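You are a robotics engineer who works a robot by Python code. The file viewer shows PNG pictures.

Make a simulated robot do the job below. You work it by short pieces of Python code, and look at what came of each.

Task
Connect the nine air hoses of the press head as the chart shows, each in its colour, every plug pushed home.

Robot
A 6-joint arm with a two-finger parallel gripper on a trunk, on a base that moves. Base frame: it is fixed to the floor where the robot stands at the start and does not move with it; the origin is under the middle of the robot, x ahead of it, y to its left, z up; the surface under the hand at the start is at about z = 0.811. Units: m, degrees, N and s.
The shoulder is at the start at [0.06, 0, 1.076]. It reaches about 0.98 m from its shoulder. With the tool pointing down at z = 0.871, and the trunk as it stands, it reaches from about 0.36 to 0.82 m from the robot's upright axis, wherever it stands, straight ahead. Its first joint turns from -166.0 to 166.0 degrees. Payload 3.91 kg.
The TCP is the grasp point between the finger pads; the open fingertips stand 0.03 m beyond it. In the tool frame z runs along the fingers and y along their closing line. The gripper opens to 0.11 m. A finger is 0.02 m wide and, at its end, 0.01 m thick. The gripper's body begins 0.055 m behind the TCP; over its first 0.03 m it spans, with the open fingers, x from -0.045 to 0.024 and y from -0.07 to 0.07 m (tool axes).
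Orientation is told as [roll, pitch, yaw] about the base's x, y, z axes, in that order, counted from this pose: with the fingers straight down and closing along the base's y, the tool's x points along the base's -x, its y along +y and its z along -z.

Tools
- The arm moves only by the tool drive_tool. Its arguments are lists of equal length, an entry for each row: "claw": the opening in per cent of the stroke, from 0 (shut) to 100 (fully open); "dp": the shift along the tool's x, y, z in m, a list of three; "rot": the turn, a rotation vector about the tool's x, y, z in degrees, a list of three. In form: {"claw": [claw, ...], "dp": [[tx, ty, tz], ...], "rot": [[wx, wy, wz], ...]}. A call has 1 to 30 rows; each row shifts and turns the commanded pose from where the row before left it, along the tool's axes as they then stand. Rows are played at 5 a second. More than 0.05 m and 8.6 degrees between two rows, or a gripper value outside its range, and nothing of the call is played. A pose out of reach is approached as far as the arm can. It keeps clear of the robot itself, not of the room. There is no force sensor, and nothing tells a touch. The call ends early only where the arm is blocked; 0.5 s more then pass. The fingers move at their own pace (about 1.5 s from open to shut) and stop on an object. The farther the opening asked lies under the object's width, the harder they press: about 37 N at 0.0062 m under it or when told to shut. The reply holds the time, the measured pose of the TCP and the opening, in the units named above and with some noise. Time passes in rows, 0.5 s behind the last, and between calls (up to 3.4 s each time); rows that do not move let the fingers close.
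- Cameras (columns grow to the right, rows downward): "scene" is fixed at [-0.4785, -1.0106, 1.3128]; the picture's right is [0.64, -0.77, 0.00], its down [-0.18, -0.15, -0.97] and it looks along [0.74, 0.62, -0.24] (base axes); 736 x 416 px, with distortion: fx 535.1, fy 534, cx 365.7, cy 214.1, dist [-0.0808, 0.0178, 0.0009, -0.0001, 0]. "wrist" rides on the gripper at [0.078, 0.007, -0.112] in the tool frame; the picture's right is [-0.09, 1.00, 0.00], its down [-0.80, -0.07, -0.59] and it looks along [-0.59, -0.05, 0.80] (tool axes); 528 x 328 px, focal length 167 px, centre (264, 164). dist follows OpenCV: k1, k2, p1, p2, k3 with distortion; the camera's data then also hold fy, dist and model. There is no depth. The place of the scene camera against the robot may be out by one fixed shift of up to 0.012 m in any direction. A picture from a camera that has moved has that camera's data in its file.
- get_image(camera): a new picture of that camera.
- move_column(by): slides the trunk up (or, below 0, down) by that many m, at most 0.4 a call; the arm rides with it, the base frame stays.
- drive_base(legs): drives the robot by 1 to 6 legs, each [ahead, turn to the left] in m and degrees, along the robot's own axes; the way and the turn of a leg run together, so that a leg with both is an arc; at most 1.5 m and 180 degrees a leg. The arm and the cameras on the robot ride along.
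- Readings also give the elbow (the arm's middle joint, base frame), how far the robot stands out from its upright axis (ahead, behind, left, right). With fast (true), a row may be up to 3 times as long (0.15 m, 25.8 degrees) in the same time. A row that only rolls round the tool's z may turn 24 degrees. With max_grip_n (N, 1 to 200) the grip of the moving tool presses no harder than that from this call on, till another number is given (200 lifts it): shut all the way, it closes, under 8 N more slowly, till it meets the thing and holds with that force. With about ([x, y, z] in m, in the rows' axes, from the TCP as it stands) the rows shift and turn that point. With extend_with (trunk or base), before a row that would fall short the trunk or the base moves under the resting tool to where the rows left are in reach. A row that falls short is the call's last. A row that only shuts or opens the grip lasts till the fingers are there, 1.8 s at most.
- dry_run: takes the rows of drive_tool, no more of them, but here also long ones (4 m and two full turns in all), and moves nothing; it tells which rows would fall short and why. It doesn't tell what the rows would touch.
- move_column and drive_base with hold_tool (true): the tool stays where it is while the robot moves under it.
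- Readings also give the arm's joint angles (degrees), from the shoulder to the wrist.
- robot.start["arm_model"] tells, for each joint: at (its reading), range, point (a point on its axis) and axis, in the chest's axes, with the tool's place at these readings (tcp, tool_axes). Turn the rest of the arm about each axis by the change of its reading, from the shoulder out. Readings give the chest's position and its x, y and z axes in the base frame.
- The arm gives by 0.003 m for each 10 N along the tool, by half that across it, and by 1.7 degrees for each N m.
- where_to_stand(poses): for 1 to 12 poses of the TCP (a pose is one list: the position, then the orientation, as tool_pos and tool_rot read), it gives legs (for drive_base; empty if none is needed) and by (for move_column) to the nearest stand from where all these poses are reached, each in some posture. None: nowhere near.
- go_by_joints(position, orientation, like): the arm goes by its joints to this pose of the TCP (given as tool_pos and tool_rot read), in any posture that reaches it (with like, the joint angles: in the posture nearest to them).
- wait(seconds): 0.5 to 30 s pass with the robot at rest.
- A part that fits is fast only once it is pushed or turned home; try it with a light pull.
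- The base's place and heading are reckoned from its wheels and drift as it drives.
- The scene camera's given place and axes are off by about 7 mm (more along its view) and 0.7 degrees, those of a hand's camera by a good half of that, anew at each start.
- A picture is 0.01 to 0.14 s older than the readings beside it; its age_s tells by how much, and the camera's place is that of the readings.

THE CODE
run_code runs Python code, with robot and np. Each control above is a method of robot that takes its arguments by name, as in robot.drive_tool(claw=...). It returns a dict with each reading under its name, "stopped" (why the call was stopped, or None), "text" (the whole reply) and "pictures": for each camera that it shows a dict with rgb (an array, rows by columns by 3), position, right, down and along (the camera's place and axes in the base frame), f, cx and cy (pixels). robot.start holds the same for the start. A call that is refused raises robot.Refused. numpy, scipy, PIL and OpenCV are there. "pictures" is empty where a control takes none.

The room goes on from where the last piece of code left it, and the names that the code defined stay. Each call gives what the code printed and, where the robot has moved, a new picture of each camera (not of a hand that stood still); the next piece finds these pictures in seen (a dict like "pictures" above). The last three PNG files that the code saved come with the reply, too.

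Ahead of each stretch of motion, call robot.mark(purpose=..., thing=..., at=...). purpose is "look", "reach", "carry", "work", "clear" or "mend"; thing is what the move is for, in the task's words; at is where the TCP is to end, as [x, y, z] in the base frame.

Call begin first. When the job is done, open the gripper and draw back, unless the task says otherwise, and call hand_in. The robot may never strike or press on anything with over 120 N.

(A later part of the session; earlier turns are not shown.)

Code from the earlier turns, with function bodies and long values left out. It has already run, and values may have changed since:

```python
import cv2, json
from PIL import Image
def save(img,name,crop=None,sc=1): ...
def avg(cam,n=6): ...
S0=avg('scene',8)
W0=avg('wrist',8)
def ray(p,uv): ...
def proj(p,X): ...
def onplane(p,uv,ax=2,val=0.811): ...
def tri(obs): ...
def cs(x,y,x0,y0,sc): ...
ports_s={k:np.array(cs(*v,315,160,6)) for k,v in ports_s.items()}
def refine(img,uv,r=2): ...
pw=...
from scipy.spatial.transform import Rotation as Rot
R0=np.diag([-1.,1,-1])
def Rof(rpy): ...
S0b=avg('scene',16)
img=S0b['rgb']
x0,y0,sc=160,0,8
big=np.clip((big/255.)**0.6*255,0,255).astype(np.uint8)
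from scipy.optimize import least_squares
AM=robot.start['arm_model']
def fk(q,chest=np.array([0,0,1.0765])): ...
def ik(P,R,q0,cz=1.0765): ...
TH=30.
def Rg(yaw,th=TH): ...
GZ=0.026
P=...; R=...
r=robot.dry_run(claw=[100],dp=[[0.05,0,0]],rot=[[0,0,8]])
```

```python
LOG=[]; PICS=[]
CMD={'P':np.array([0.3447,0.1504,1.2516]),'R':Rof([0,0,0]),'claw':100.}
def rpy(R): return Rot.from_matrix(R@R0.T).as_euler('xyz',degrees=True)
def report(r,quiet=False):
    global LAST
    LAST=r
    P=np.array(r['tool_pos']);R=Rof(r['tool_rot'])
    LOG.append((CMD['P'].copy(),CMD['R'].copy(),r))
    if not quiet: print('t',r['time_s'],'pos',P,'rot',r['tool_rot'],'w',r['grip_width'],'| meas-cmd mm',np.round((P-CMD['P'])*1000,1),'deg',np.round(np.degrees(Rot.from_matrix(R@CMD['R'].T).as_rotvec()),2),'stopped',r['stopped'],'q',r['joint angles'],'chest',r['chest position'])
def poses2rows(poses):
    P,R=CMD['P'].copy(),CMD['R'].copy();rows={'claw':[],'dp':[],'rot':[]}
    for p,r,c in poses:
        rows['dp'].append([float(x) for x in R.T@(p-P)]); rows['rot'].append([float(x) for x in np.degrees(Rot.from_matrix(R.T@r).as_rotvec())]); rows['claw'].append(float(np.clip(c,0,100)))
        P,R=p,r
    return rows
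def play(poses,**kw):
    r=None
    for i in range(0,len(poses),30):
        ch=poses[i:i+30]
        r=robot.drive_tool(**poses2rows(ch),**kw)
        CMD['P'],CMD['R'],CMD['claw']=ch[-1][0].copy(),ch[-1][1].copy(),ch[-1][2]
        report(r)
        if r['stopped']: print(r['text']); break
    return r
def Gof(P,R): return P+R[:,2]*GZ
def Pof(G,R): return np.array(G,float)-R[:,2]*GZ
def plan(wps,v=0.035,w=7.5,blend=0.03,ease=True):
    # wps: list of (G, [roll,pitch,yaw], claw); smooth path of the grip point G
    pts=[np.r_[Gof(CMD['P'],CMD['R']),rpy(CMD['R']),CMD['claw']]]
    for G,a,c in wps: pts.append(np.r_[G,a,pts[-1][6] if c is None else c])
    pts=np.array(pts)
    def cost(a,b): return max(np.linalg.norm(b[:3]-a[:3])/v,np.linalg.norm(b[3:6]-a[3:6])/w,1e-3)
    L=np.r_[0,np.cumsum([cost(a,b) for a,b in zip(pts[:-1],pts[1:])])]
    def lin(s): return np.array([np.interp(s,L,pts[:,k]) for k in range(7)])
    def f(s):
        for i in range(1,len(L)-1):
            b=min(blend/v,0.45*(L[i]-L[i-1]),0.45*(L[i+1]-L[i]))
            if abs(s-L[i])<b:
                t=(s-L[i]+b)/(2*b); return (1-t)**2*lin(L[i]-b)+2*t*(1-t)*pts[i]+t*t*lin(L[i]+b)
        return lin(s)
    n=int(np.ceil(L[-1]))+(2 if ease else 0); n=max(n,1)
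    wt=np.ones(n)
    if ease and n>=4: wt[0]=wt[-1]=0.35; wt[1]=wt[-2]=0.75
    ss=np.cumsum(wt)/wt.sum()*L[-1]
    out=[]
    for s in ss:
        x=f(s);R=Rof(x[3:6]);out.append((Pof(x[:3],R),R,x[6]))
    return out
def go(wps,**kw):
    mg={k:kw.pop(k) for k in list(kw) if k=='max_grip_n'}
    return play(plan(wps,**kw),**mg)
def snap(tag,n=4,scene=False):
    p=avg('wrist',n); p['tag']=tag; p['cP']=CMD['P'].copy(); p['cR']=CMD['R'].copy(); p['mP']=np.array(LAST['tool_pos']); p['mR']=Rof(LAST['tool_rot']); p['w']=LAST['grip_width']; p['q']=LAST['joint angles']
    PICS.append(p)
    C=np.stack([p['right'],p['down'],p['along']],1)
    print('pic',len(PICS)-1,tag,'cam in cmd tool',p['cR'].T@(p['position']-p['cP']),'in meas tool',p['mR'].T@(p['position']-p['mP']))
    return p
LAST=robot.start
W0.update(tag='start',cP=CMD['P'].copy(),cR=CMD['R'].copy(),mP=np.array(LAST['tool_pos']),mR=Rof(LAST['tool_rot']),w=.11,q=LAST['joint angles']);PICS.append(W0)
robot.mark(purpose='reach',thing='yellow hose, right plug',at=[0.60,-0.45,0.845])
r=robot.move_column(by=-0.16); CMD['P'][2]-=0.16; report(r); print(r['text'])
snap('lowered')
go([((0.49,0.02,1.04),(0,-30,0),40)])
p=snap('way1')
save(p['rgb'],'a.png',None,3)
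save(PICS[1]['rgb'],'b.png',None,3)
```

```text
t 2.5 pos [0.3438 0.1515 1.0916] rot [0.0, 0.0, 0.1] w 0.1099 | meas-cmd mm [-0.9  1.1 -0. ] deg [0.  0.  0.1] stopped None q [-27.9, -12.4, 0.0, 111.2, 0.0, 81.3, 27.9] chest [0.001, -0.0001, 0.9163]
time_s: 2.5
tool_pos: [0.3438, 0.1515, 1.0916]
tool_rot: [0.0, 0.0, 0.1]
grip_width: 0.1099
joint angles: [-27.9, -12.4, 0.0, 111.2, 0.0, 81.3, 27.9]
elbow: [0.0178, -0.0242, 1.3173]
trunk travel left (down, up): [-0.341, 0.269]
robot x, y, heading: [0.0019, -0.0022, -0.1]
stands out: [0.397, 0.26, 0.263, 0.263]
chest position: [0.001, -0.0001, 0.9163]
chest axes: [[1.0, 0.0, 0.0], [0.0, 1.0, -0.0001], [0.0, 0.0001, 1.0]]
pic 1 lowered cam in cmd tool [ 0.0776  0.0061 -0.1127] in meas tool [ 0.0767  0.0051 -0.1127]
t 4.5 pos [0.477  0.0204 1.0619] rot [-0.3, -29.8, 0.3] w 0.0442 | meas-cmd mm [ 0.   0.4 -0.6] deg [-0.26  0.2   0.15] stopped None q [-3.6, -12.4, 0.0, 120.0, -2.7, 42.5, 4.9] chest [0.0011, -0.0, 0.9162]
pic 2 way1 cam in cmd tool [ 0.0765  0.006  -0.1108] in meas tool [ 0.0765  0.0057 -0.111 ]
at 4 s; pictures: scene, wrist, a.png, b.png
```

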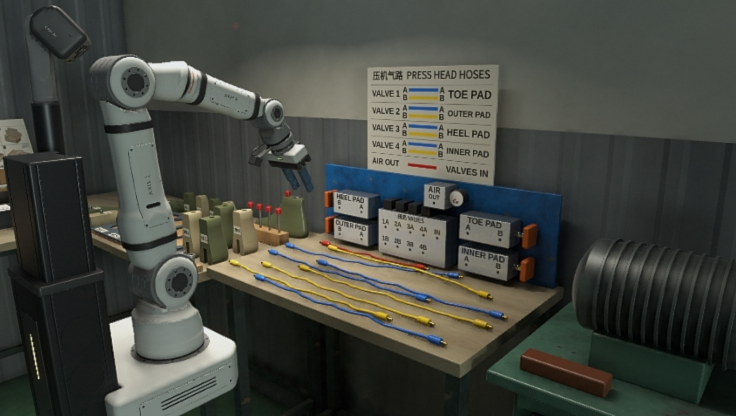

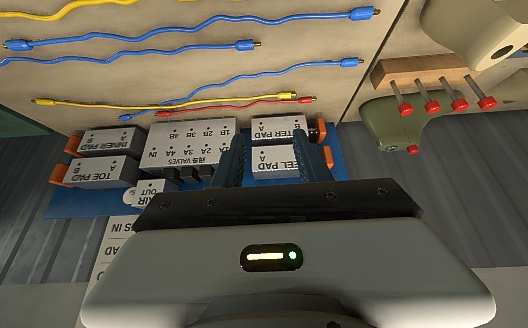

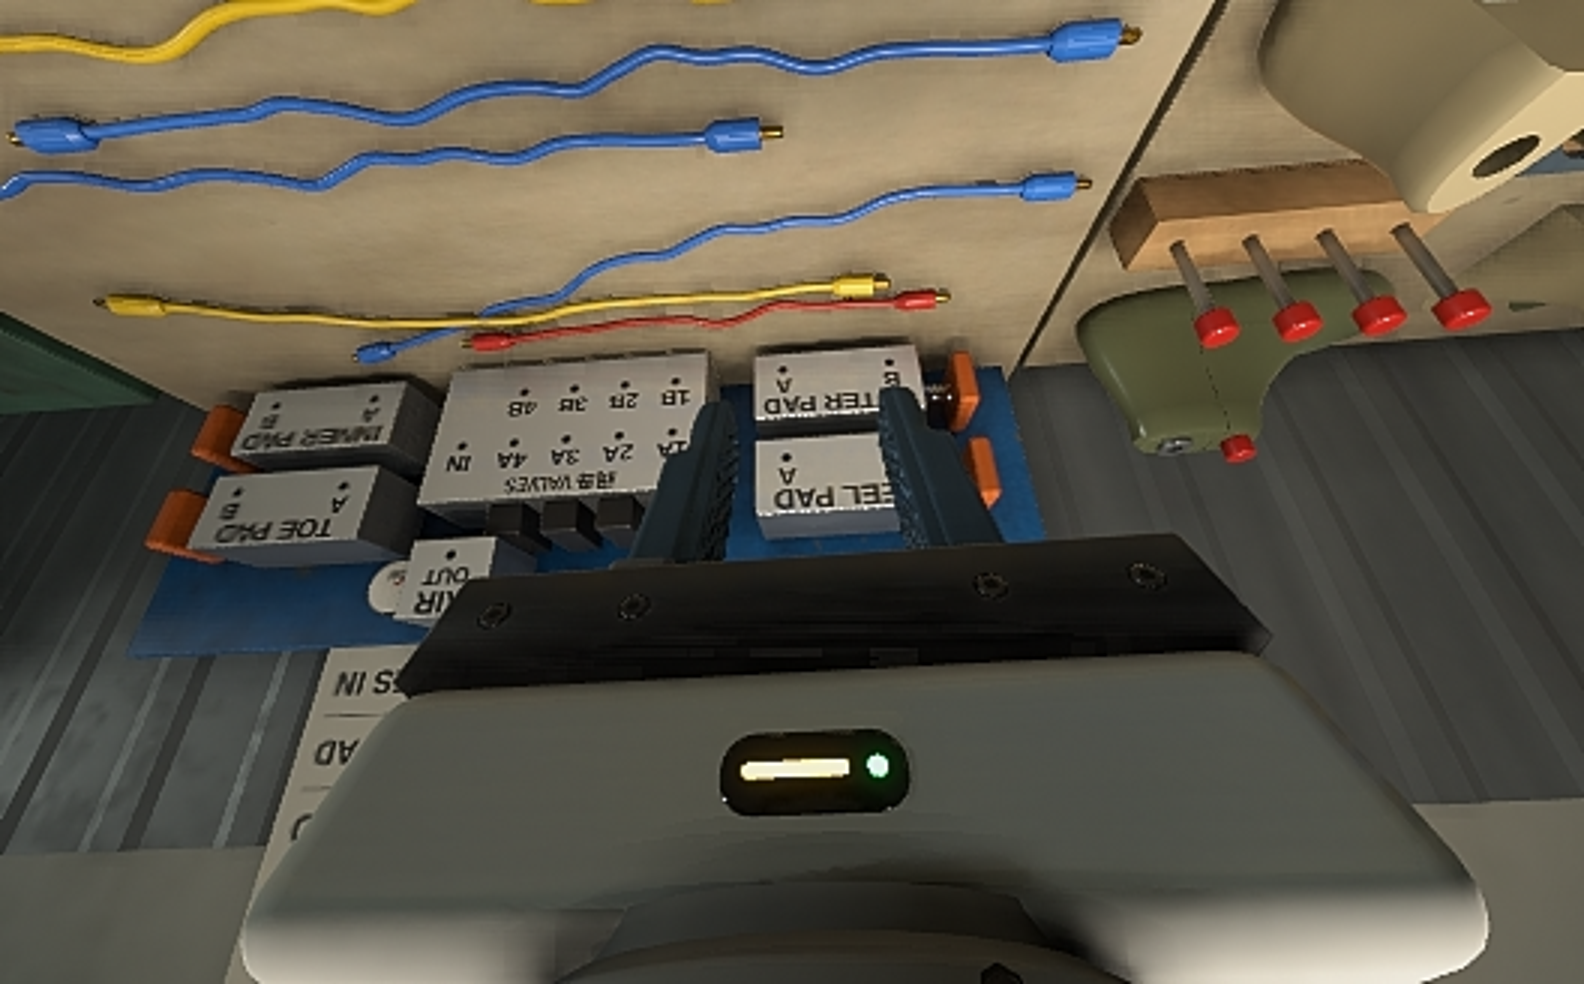

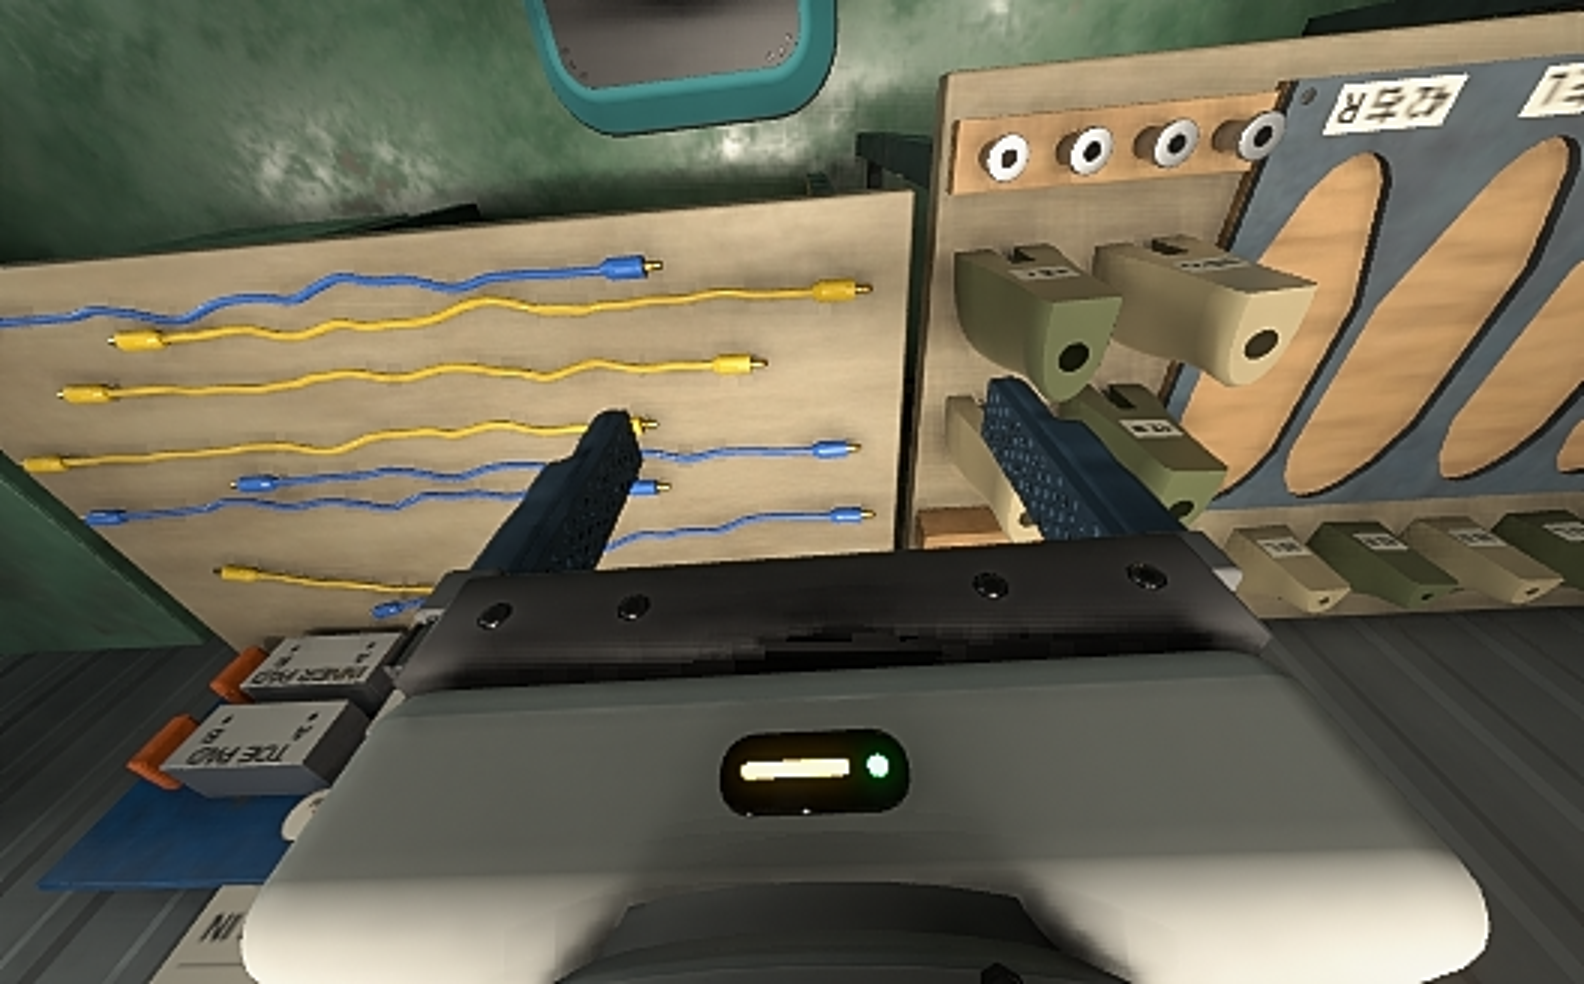

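```python
go([((0.565,-0.17,0.96),(0,-30,-12),36)])
p=snap('way2'); save(p['rgb'],'a.png',(0,0,528,220),3)
go([((0.595,-0.33,0.91),(0,-30,-50),36)])
p=snap('way3'); save(p['rgb'],'b.png',(0,0,528,328),3)
go([((0.602,-0.455,0.868),(0,-30,-92),36)])
p=snap('way4'); save(p['rgb'],'c.png',(0,0,528,328),3)
```

```text
t 6.8 pos [ 0.5535 -0.1674  0.9808] rot [0.5, -30.0, -12.0] w 0.0399 | meas-cmd mm [ 1.2 -0.1 -1.7] deg [ 0.42 -0.09  0.25] stopped None q [20.6, 6.0, 0.0, 113.8, 9.2, 30.9, -15.5] chest [0.001, -0.0001, 0.9162]
pic 3 way2 cam in cmd tool [ 0.0783  0.0058 -0.1113] in meas tool [ 0.0785  0.0066 -0.1133]
t 8.9 pos [ 0.5872 -0.3202  0.9319] rot [0.3, -29.8, -50.1] w 0.0399 | meas-cmd mm [ 0.6 -0.2 -0.6] deg [ 0.32 -0.07  0.05] stopped None q [27.8, 22.3, 0.0, 99.5, -20.3, 31.8, 37.0] chest [0.001, -0.0, 0.9162]
pic 4 way3 cam in cmd tool [ 0.078   0.0066 -0.1104] in meas tool [ 0.0785  0.0066 -0.1108]
t 11.0 pos [ 0.6019 -0.4423  0.891 ] rot [0.0, -30.0, -92.0] w 0.0399 | meas-cmd mm [-0.6 -0.3  0.5] deg [0. 0. 0.] stopped None q [32.0, 41.2, 0.0, 74.2, -32.5, 53.2, 77.1] chest [0.0012, -0.0001, 0.9162]
pic 5 way4 cam in cmd tool [ 0.0774  0.0072 -0.1114] in meas tool [ 0.0779  0.0077 -0.1111]
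at 11 s; pictures: scene, wrist, a.png, b.png, c.png
```

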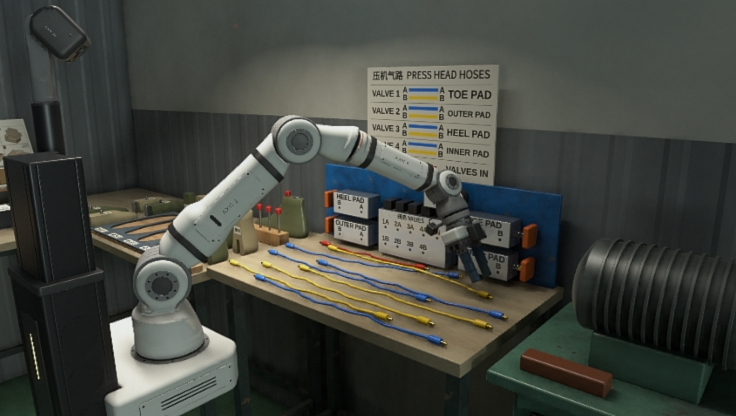

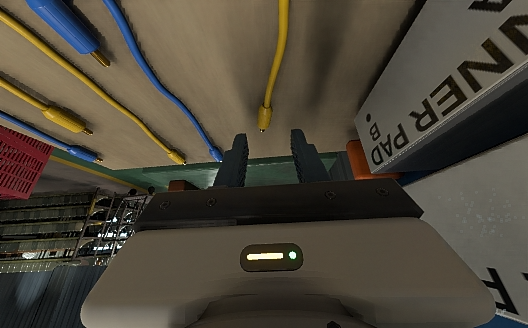

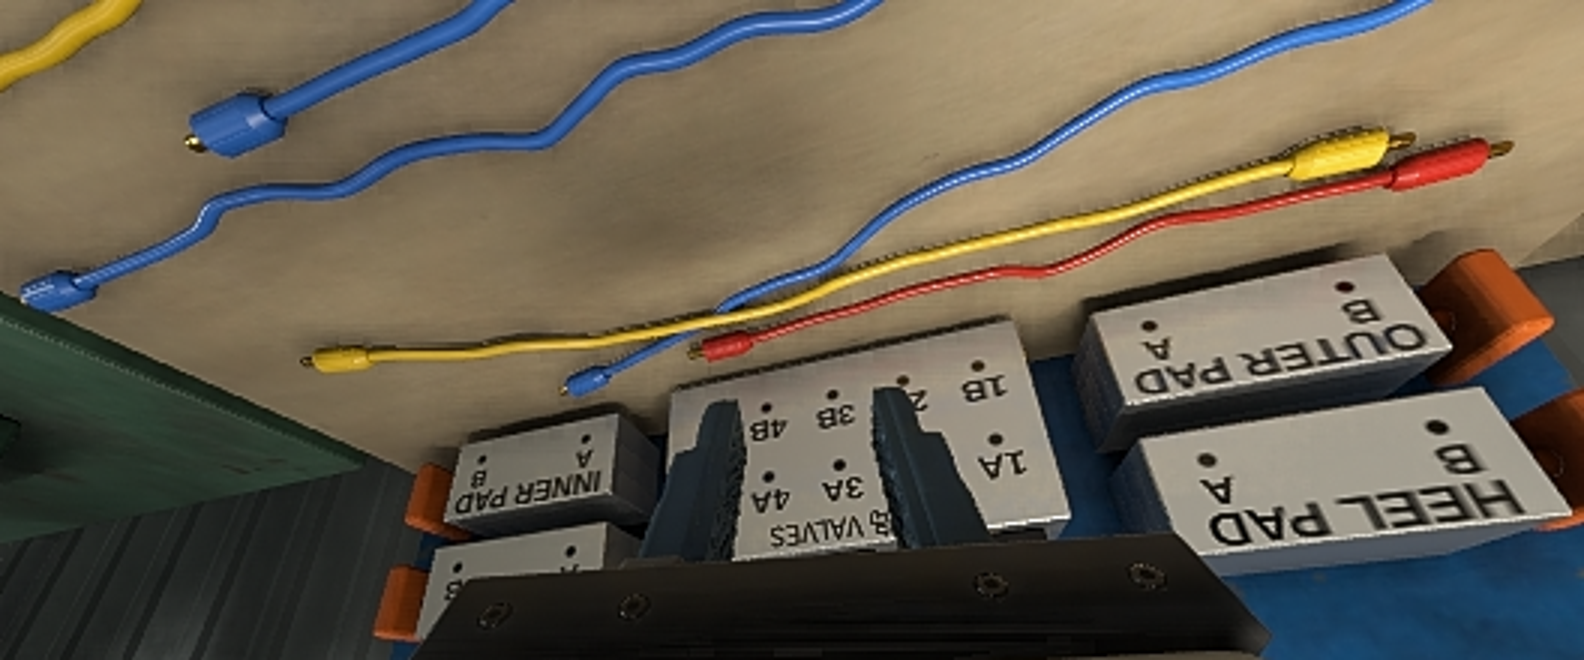

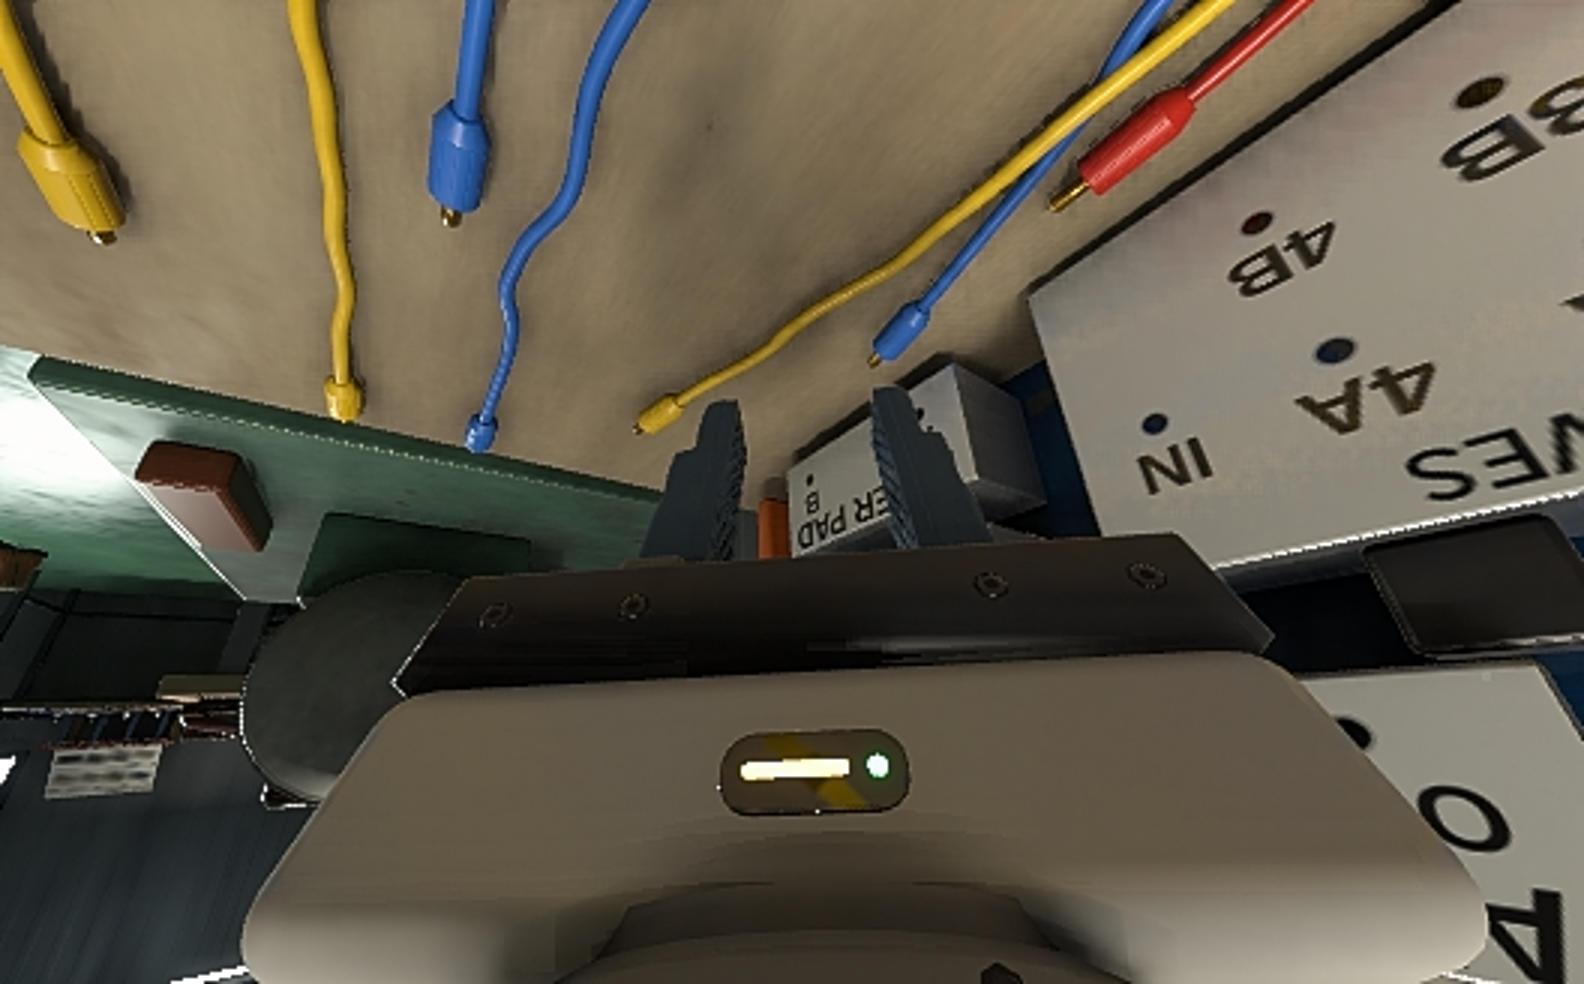

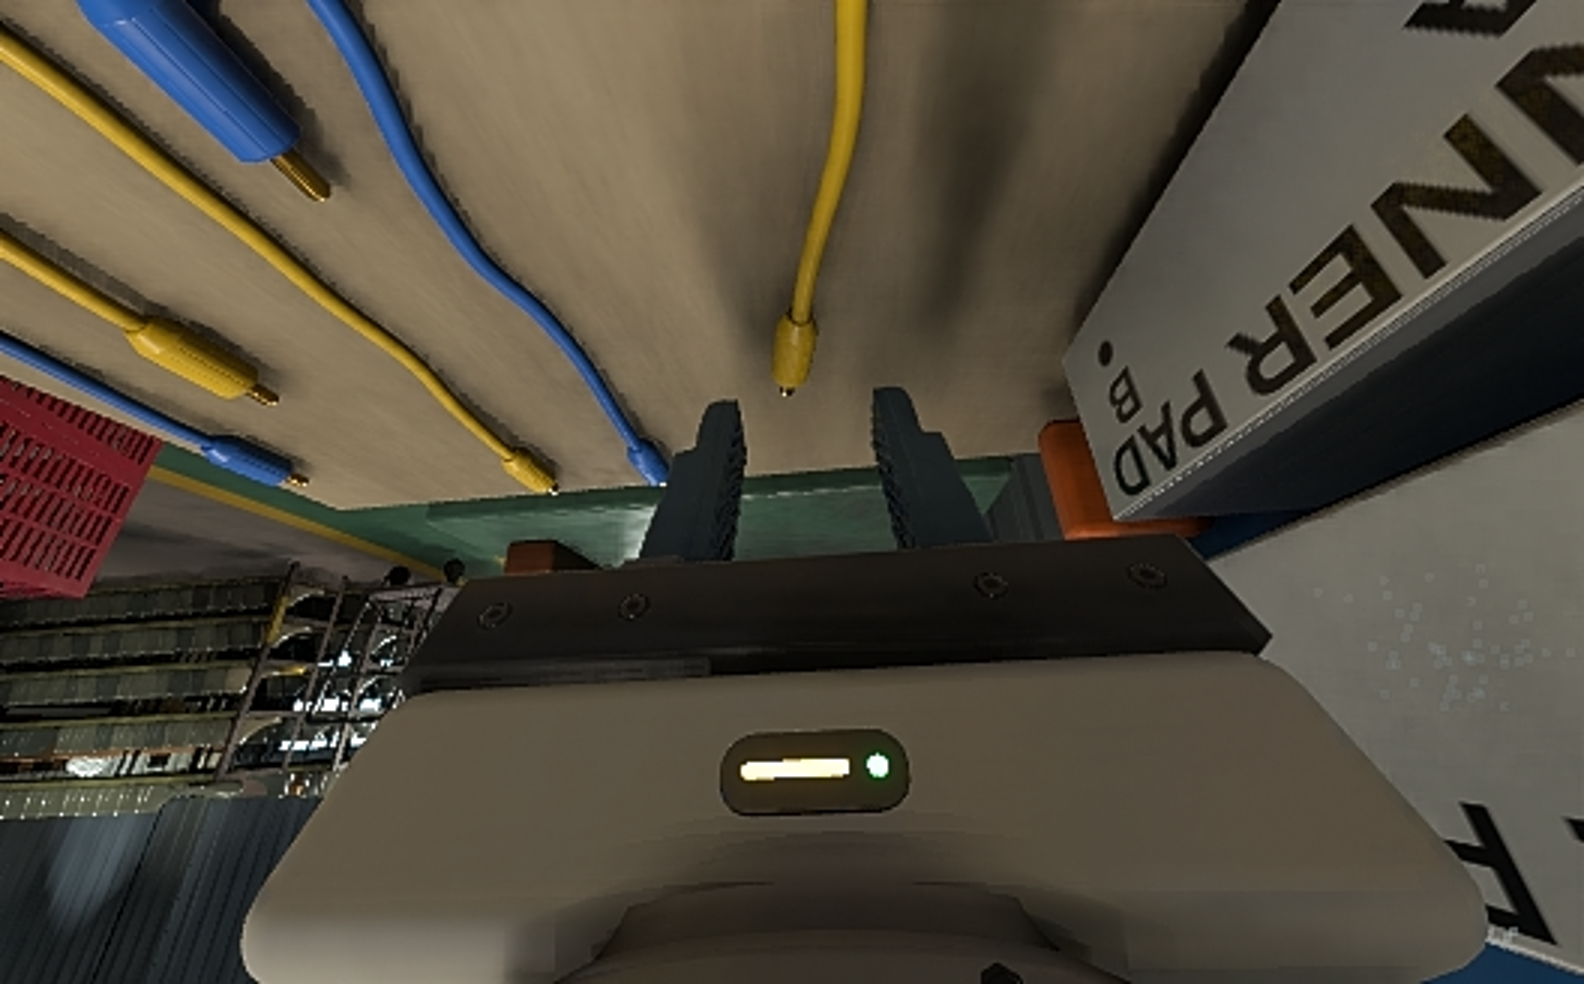

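```python
def Cof(p): 
    C=np.stack([p['right'],p['down'],p['along']],1); U,_,Vt=np.linalg.svd(C); return U@Vt
Cs=[p['cR'].T@Cof(p) for p in PICS]
Cm=Rot.from_matrix(Cs).mean().as_matrix()
print(Cm)
for p,c in zip(PICS,Cs): print(p['tag'],np.degrees(Rot.from_matrix(c@Cm.T).as_rotvec()), np.degrees(Rot.from_matrix(p['mR'].T@Cof(p)@Cm.T).as_rotvec()))
def blob(img,uv,r):
    # centroid of the dark blob near uv, radius r px
    g=img.astype(float).mean(2); sc=6
    R_=int(np.ceil(r*1.5+2)); u,v=np.round(uv).astype(int)
    if u-R_<0 or v-R_<0 or u+R_>=g.shape[1] or v+R_>=g.shape[0]: return None
    P=cv2.resize(g[v-R_:v+R_+1,u-R_:u+R_+1],None,fx=sc,fy=sc,interpolation=cv2.INTER_CUBIC)
    c=(np.array(uv)-[u-R_,v-R_]+.5)*sc-.5
    yy,xx=np.mgrid[:P.shape[0],:P.shape[1]]
    near=(xx-c[0])**2+(yy-c[1])**2<(max(r*.7,1.2)*sc)**2
    lo=np.percentile(P[near],10); bg=np.percentile(P,70)
    m=(P<(lo+bg)/2).astype(np.uint8); n,lab=cv2.connectedComponents(m)
    ids=lab[near&(m>0)]
    if len(ids)==0: return None
    m=lab==np.bincount(ids).argmax()
    return np.array([(xx[m].mean()+.5)/sc-.5+u-R_,(yy[m].mean()+.5)/sc-.5+v-R_]), np.sqrt(m.sum()/np.pi)/sc
man={
2:{'innerB':(277,405),'innerA':(374,398),'toeB':(238,492),'toeA':(344,485),'4B':(525,392),'3B':(575,388),'2B':(625,384),'1B':(675,381),'IN':(462,446),'4A':(514,442),'3A':(566,439),'2A':(619,435),'air':(451,554),'outerA':(783,370),'outerB':(889,362),'heelA':(786,457)},
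3:{'innerB':(482,459),'innerA':(586,439),'toeB':(457,568),'toeA':(571,551),'4B':(767,408),'3B':(833,394),'1B':(978,366),'4A':(768,476),'3A':(839,465),'1A':(996,439),'outerA':(1149,326),'outerB':(1344,287),'heelA':(1207,460),'heelB':(1437,427)},
4:{'innerB':(809,480),'4B':(1257,222),'3B':(1479,92),'4A':(1335,350),'IN':(1155,424)},
5:{'innerB':(1106,352)},
1:{'toeB':(228,719),'toeA':(313,716),'innerB':(287,651),'innerA':(367,648)}}
OBS=[] # (pic index, name, uv, sigma)
tiles=[]
for i,d in man.items():
    for k,v in d.items():
        uv=np.array(cs(*v,0,0,3)); r={2:1.5,3:2.2,4:5,5:4,1:1.2}[i]
        if (i,k)==(4,'innerB'): r=1.6
        if (i,k)==(4,'3B'): r=7
        b=blob(PICS[i]['rgb'],uv,r); print(i,k,uv,b)
        OBS.append((i,k,b[0],0.15 if i>1 else .5))
for k,v in pw.items(): OBS.append((0,k,np.array(cs(*v,60,150,6)),0.5))
```

```text
[[-0.0872 -0.8017 -0.5914]
 [ 0.9962 -0.0715 -0.05  ]
 [-0.0022 -0.5935  0.8048]]
start [ 0.1214 -0.1214  0.0698] [ 0.1215 -0.1213  0.1698]
lowered [ 0.1951 -0.094  -0.0099] [ 0.1952 -0.0939  0.0901]
way1 [ 0.2151  0.0273 -0.172 ] [ 0.0649 -0.1718  0.0889]
way2 [-0.3539 -0.0367  0.0374] [ 0.1461 -0.0368  0.0372]
way3 [-0.274   0.162   0.1855] [-0.0241 -0.038   0.0981]
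way4 [ 0.0963  0.0629 -0.1108] [ 0.0963  0.0629 -0.1108]
2 innerB [ 92.     134.6667] (array([ 91.6414, 134.8965]), np.float64(1.0803408024047625))
2 innerA [124.3333 132.3333] (array([124.3141, 132.562 ]), np.float64(1.1744542733243213))
2 toeB [ 79.     163.6667] (array([ 78.7386, 163.7935]), np.float64(1.1931272130599382))
2 toeA [114.3333 161.3333] (array([114.0167, 161.5633]), np.float64(1.243921108633718))
2 4B [174.6667 130.3333] (array([174.3786, 130.331 ]), np.float64(1.1125968630207577))
2 3B [191.3333 129.    ] (array([191.0142, 129.1284]), np.float64(1.18569332627725))
2 2B [208.     127.6667] (array([207.8568, 127.8175]), np.float64(1.1631066229203195))
2 1B [224.6667 126.6667] (array([224.7239, 126.6514]), np.float64(1.1400725277734798))
2 IN [153.6667 148.3333] (array([153.5823, 148.3286]), np.float64(1.18569332627725))
2 4A [171. 147.] (array([170.8822, 147.1724]), np.float64(1.240361956535936))
2 3A [188.3333 146.    ] (array([188.2698, 145.9477]), np.float64(1.2510090355670116))
2 2A [206.     144.6667] (array([205.9416, 144.738 ]), np.float64(1.215156036993387))
2 air [150.     184.3333] (array([149.8076, 184.5121]), np.float64(1.3947139786473342))
2 outerA [260.6667 123.    ] (array([260.4327, 122.7831]), np.float64(1.1744542733243213))
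2 outerB [296.     120.3333] (array([295.9634, 120.3413]), np.float64(1.1782125366047684))
2 heelA [261.6667 152.    ] (array([261.677 , 152.0535]), np.float64(1.3331279750494691))
3 innerB [160.3333 152.6667] (array([160.282 , 152.7161]), np.float64(1.2332128367219866))
3 innerA [195. 146.] (array([194.7949, 145.8472]), np.float64(1.343039843678566))
3 toeB [152. 189.] (array([152.0922, 188.7994]), np.float64(1.413604870510701))
3 toeA [190.     183.3333] (array([189.759 , 183.3589]), np.float64(1.5649976790265894))
3 4B [255.3333 135.6667] (array([254.9952, 135.5042]), np.float64(1.5191269449366247))
3 3B [277.3333 131.    ] (array([277.0407, 131.1362]), np.float64(1.652924637244805))
3 1B [325.6667 121.6667] (array([325.4589, 121.5796]), np.float64(1.8946841849898173))
3 4A [255.6667 158.3333] (array([255.7569, 158.5273]), np.float64(1.731305315332152))
3 3A [279.3333 154.6667] (array([279.3372, 154.6015]), np.float64(1.8474277618334274))
3 1A [331.6667 146.    ] (array([331.4152, 146.0347]), np.float64(2.0298632066776108))
3 outerA [382.6667 108.3333] (array([382.6355, 108.2201]), np.float64(2.0579819908106565))
3 outerB [447.6667  95.3333] (array([447.8369,  95.204 ]), np.float64(2.285954351727938))
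3 heelA [402. 153.] (array([401.8987, 152.9357]), np.float64(2.5648400173236943))
3 heelB [478.6667 142.    ] (array([478.6183, 141.9883]), np.float64(2.8752765257442063))
4 innerB [269.3333 159.6667] (array([269.4728, 159.5588]), np.float64(1.2961361208406255))
4 4B [418.6667  73.6667] (array([418.5409,  74.0134]), np.float64(4.156579515268958))
4 3B [492.6667  30.3333] (array([492.8181,  30.4571]), np.float64(5.854930089568762))
4 4A [444.6667 116.3333] (array([444.6019, 116.4969]), np.float64(5.196468866251862))
4 IN [384.6667 141.    ] (array([384.502 , 140.8309]), np.float64(3.7671362809204734))
5 innerB [368.3333 117.    ] (array([368.0326, 117.3598]), np.float64(3.0207421942190518))
1 toeB [ 75.6667 239.3333] (array([ 75.2211, 239.5602]), np.float64(1.1283791670955126))
1 toeA [104.     238.3333] (array([103.8626, 238.4892]), np.float64(1.1669014343825246))
1 innerB [ 95.3333 216.6667] (array([ 95.3523, 218.4664]), np.float64(2.822514675936628))
1 innerA [122.     215.6667] (array([123.2248, 214.6756]), np.float64(1.18569332627725))
at 11 s; pictures: none, as the robot has not moved
```

```python
OBS=[o for o in OBS if not (o[0]==1 and o[1].startswith('inner'))]
tips={2:{'y4R':(95,302),'b4R':(353,357),'rR':(462,344),'y4L':(889,282),'rL':(949,296),'b4L':(1091,184),'b3L':(783,131),'b2L':(1141,34),'b2R':(8,139)},
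3:{'y4R':(301,362),'b4R':(561,391),'rR':(688,353),'y4L':(1416,138),'rL':(1512,148),'b2R':(187,146)},
4:{'y4R':(635,431),'b4R':(871,364),'rR':(1050,208),'b2R':(451,221)},
5:{'y4R':(786,392),'b2R':(324,195),'y2R':(276,401),'b1R':(305,481)},
1:{'b4L':(875,514),'b3L':(669,488),'b2L':(861,448),'b2R':(231,485),'y4R':(214,571),'y2R':(56,395),'b1L':(662,265),'y1L':(872,288),'y2L':(767,363),'y1R':(108,341)}}
for i,d in tips.items():
    for k,v in d.items(): OBS.append((i,'t_'+k,np.array(cs(*v,0,0,3)),0.7))
for k,v in {'b1L':(1064,180),'y1L':(1320,208),'y2L':(1190,306),'b2L':(1310,424),'b3L':(1064,481),'b4L':(1329,520),'rL':(1243,622),'y4L':(1178,605),'y4R':(446,609),'b2R':(488,477),'y2R':(291,350),'y1R':(366,278),'b1R':(118,264)}.items():
    OBS.append((0,'t_'+k,np.array(cs(*v,20,40,5)),0.7))
SOBS=[(k,v,0.2) for k,v in ports_s.items()]
for k,v in {'b1R':(1184,619),'y2R':(1125,522),'y1R':(914,497),'b2R':(1107,405),'y4R':(1414,391),'b4R':(1266,286),'rR':(1098,244)}.items(): SOBS.append(('t_'+k,np.array(cs(*v,210,220,5)),0.6))
HE_R0=np.mean([p['mR'].T@Cof(p) for p in PICS],0); U,_,Vt=np.linalg.svd(HE_R0); HE_R0=U@Vt
HE_t0=np.array([0.0778,0.0065,-0.1115])
def toolprior(p):
    # best guess of the tool's pose from the two noisy readings (and the command)
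    R2=Cof(p)@HE_R0.T; Rm=Rot.from_matrix([p['mR'],R2]).mean().as_matrix()
    P2=p['position']-Rm@HE_t0
    wc=0.0 if p.get('loaded') else 0.4
    return (1-wc)*(p['mP']+P2)/2+wc*p['cP'],Rm
LM={}
def mkcam(p,P,R,he):
    C=R@HE_R0@Rot.from_rotvec(he[3:6]).as_matrix()
    return dict(position=P+R@(HE_t0+he[:3]),right=C[:,0],down=C[:,1],along=C[:,2],f=p['f']*(1+he[6]),cx=p['cx']+he[7],cy=p['cy']+he[8],rgb=p['rgb'],P=P,R=R)
def mkscene(x):
    C=Cof(S0)@Rot.from_rotvec(x[3:6]).as_matrix(); s=dict(S0); s.update(position=S0['position']+x[:3],right=C[:,0],down=C[:,1],along=C[:,2]); return s
EXTRA=[]
def BA(verbose=True):
    global HE,SC,LM,CAMS
    names=sorted({o[1] for o in OBS}); ids=sorted({o[0] for o in OBS})
    pri={i:toolprior(PICS[i]) for i in ids}
    X0=[]
    for n in names:
        if n in LM: X0.append(LM[n])
        else:
            ob=[(PICS[i],uv) for i,k,uv,s in OBS if k==n]+[(S0,uv) for k,uv,s in SOBS if k==n]; X0.append(tri(ob)[0])
    x0=np.r_[np.zeros(15),np.zeros(6*len(ids)),np.ravel(X0)]
    byi={i:[o for o in OBS if o[0]==i] for i in ids}
    def unpack(x):
        he=x[:9];sc=mkscene(x[9:15]);cams={}
        for j,i in enumerate(ids):
            d=x[15+6*j:21+6*j];cams[i]=mkcam(PICS[i],pri[i][0]+d[:3],Rot.from_rotvec(d[3:]).as_matrix()@pri[i][1],he)
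        return he,sc,cams,dict(zip(names,x[15+6*len(ids):].reshape(-1,3)))
    def f(x):
        he,sc,cams,L=unpack(x);r=[]
        for i in ids:
            o=byi[i];r.append(((proj(cams[i],[L[a[1]] for a in o])-[a[2] for a in o])/np.array([a[3] for a in o])[:,None]).ravel())
        r.append(((proj(sc,[L[a[0]] for a in SOBS])-[a[1] for a in SOBS])/np.array([a[2] for a in SOBS])[:,None]).ravel())
        r.append(he/[.003,.003,.003,.006,.006,.006,.002,.6,.6]); r.append(x[9:15]/[.008,.008,.008,.012,.012,.012])
        r.append((x[15:15+6*len(ids)].reshape(-1,6)/[.0005,.0005,.0005,.0015,.0015,.0015]).ravel())
        for e in EXTRA: r.append(e(he,L))
        return np.concatenate(r)
    s=least_squares(f,x0,loss='soft_l1',f_scale=2,x_scale='jac')
    HE,SC,CAMS,LM=unpack(s.x)
    cov=np.linalg.inv(s.jac.T@s.jac);sd=np.sqrt(np.diag(cov))
    print('cost',s.cost,len(s.fun),'he mm',HE[:3]*1e3,'+-',sd[:3]*1e3,'deg',np.degrees(HE[3:6]),'+-',np.degrees(sd[3:6]),'intr',HE[6:],'scene',s.x[9:12],np.degrees(s.x[12:15]))
    if verbose:
        for j,n in enumerate(names): print(n,LM[n],sd[15+6*len(ids)+3*j:][:3]*1e3)
    for i in ids:
        e=proj(CAMS[i],[LM[a[1]] for a in byi[i]])-[a[2] for a in byi[i]]
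        if verbose: print(i,'rms',np.sqrt((e**2).mean(0)),[(a[1],np.round(q,1)) for a,q in zip(byi[i],e) if np.abs(q).max()>3*a[3]],'dP',np.round((CAMS[i]['P']-PICS[i]['cP'])*1e3,1))
BA()
```

```text
cost 12.11653333608003 283 he mm [-0.8764 -3.2269  0.5658] +- [1.4943 1.2747 1.8145] deg [ 0.0491 -0.24   -0.0198] +- [0.1523 0.1243 0.1314] intr [-0.0007 -0.1178 -0.0103] scene [ 0.0052  0.006  -0.0071] [-0.0102  0.0487  0.1304]
1A [ 0.7    -0.0937  0.9064] [1.8418 1.4674 2.4969]
1B [ 0.7    -0.0938  0.8562] [1.4826 1.4041 2.5269]
2A [ 0.6992 -0.1376  0.9063] [1.4461 1.3706 2.4248]
2B [ 0.6991 -0.1376  0.8562] [1.4535 1.3497 2.5034]
3A [ 0.6986 -0.1818  0.9063] [1.3815 1.2887 2.3808]
3B [ 0.6988 -0.182   0.8562] [1.3558 1.2403 2.4376]
4A [ 0.6981 -0.2259  0.9063] [1.3297 1.2121 2.3402]
4B [ 0.6981 -0.226   0.8561] [1.334  1.1905 2.4209]
IN [ 0.6975 -0.27    0.9062] [1.3201 1.198  2.3194]
air [ 0.6977 -0.2568  1.0004] [1.355  1.3079 2.2467]
heelA [ 0.7012 -0.0016  0.9364] [1.6184 1.6126 2.4723]
heelB [0.7024 0.088  0.9366] [7.9852 6.8271 3.8496]
innerA [ 0.6958 -0.3622  0.8521] [1.3117 1.1637 2.3614]
innerB [ 0.6943 -0.4525  0.8522] [1.3194 1.2149 2.3195]
outerA [ 0.7011 -0.0019  0.8524] [1.6298 1.5842 2.6166]
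outerB [0.7026 0.088  0.8524] [1.8169 1.8084 2.7098]
t_b1L [0.3404 0.0531 0.8203] [ 4.9912  6.6883 27.8223]
t_b1R [ 0.3336 -0.5283  0.8261] [1.501  1.3504 2.4211]
t_b2L [0.5    0.1914 0.8282] [2.1697 2.3123 5.0337]
t_b2R [ 0.4899 -0.391   0.8258] [0.8979 0.8148 2.3575]
t_b3L [0.5249 0.0164 0.8309] [3.8321 1.7468 6.9419]
t_b4L [0.5777 0.204  0.8254] [3.3363 2.6791 5.5206]
t_b4R [ 0.6722 -0.3683  0.8257] [1.6833 1.4777 2.6201]
t_rL [0.6599 0.1334 0.8286] [2.2477 2.4554 3.2589]
t_rR [ 0.667  -0.2679  0.8253] [1.8689 1.2759 2.8272]
t_y1L [0.3686 0.2012 0.8218] [ 7.3305  3.8009 30.0942]
t_y1R [ 0.3549 -0.3828  0.8262] [1.2788 1.482  2.5522]
t_y2L [0.4162 0.119  0.827 ] [ 8.3209  2.6292 23.3654]
t_y2R [ 0.3919 -0.4639  0.8261] [1.2796 1.0658 2.4043]
t_y4L [0.638  0.0845 0.8311] [2.0901 2.1677 3.2045]
t_y4R [ 0.5926 -0.4924  0.8265] [1.2378 1.3908 2.4231]
toeA [ 0.6957 -0.3621  0.9364] [1.3125 1.2005 2.2447]
toeB [ 0.6944 -0.4525  0.9364] [1.3522 1.2521 2.215 ]
0 rms [0.2343 0.1995] [] dP [ 0.2  0.  -0.3]
1 rms [0.1704 0.1392] [] dP [-0.2  0.2  0.3]
2 rms [0.0948 0.1539] [] dP [ 0.3  0.3 -0.4]
3 rms [0.115 0.148] [] dP [ 0.4 -0.2 -0.4]
4 rms [0.2074 0.1952] [] dP [ 0.3 -0.3 -0.5]
5 rms [0.036 0.045] [] dP [ 0.1  0.1 -0.1]
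at 11 s; pictures: none, as the robot has not moved
```

```python
from PIL import ImageDraw
def zoom(img,box,sc,gamma=0.7,pts=(),lines=(),grid=5):
    x0,y0,x1,y1=[int(round(b)) for b in box]
    pad=200; im=cv2.copyMakeBorder(img,pad,pad,pad,pad,cv2.BORDER_CONSTANT)
    c=im[y0+pad:y1+pad,x0+pad:x1+pad]; c=np.clip((c/255.)**gamma*255,0,255).astype(np.uint8)
    big=Image.fromarray(cv2.resize(c,None,fx=sc,fy=sc,interpolation=cv2.INTER_CUBIC)); d=ImageDraw.Draw(big)
    T=lambda u:((u[0]-x0+.5)*sc-.5,(u[1]-y0+.5)*sc-.5)
    if grid:
        for x in range(x0,x1):
            if x%grid==0: X=T((x,0))[0]; d.line([X,0,X,6],fill='white'); d.text((X-8,7),str(x),fill='white')
        for y in range(y0,y1):
            if y%grid==0: Y=T((0,y))[1]; d.line([0,Y,6,Y],fill='white'); d.text((8,Y-5),str(y),fill='white')
    for u in pts: X,Y=T(u); d.ellipse([X-2,Y-2,X+2,Y+2],fill=(255,0,255))
    for l in lines: d.line([T(u) for u in l],fill=(0,255,0),width=1)
    return big
def mosaic(ims,name,cols=2):
    w=max(i.width for i in ims);h=max(i.height for i in ims);rows=(len(ims)+cols-1)//cols
    M=Image.new('RGB',(w*cols,h*rows))
    for j,i in enumerate(ims): M.paste(i,((j%cols)*w,(j//cols)*h))
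    M.save(name)
def toolcam(he=None): return mkcam(PICS[0],np.zeros(3),np.eye(3),HE if he is None else he)
TC=toolcam()
def fing(w,s): 
    y=s*w/2; return [proj(TC,[(.01,y,-.02),(.01,y,.03),(-.01,y,.03),(-.01,y,-.02)]),proj(TC,[(.01,y,.03),(.01,y+s*.01,.03),(.01,y+s*.01,0)])]
ims=[zoom(PICS[0]['rgb'],(175,125,225,175),14,.5,lines=fing(.11,-1)),zoom(PICS[0]['rgb'],(318,115,368,165),14,.5,lines=fing(.11,1)),
zoom(PICS[5]['rgb'],(210,122,260,172),14,.5,lines=fing(.04,-1)),zoom(PICS[5]['rgb'],(280,120,330,170),14,.5,lines=fing(.04,1))]
mosaic(ims,'a.png')
ims=[zoom(PICS[5]['rgb'],(20,0,120,75),8),zoom(PICS[4]['rgb'],(340,15,410,80),10),zoom(PICS[5]['rgb'],(240,90,290,140),12),zoom(PICS[5]['rgb'],(35,95,105,145),10)]
mosaic(ims,'b.png')
```

```text
at 11 s; pictures: a.png, b.png
```

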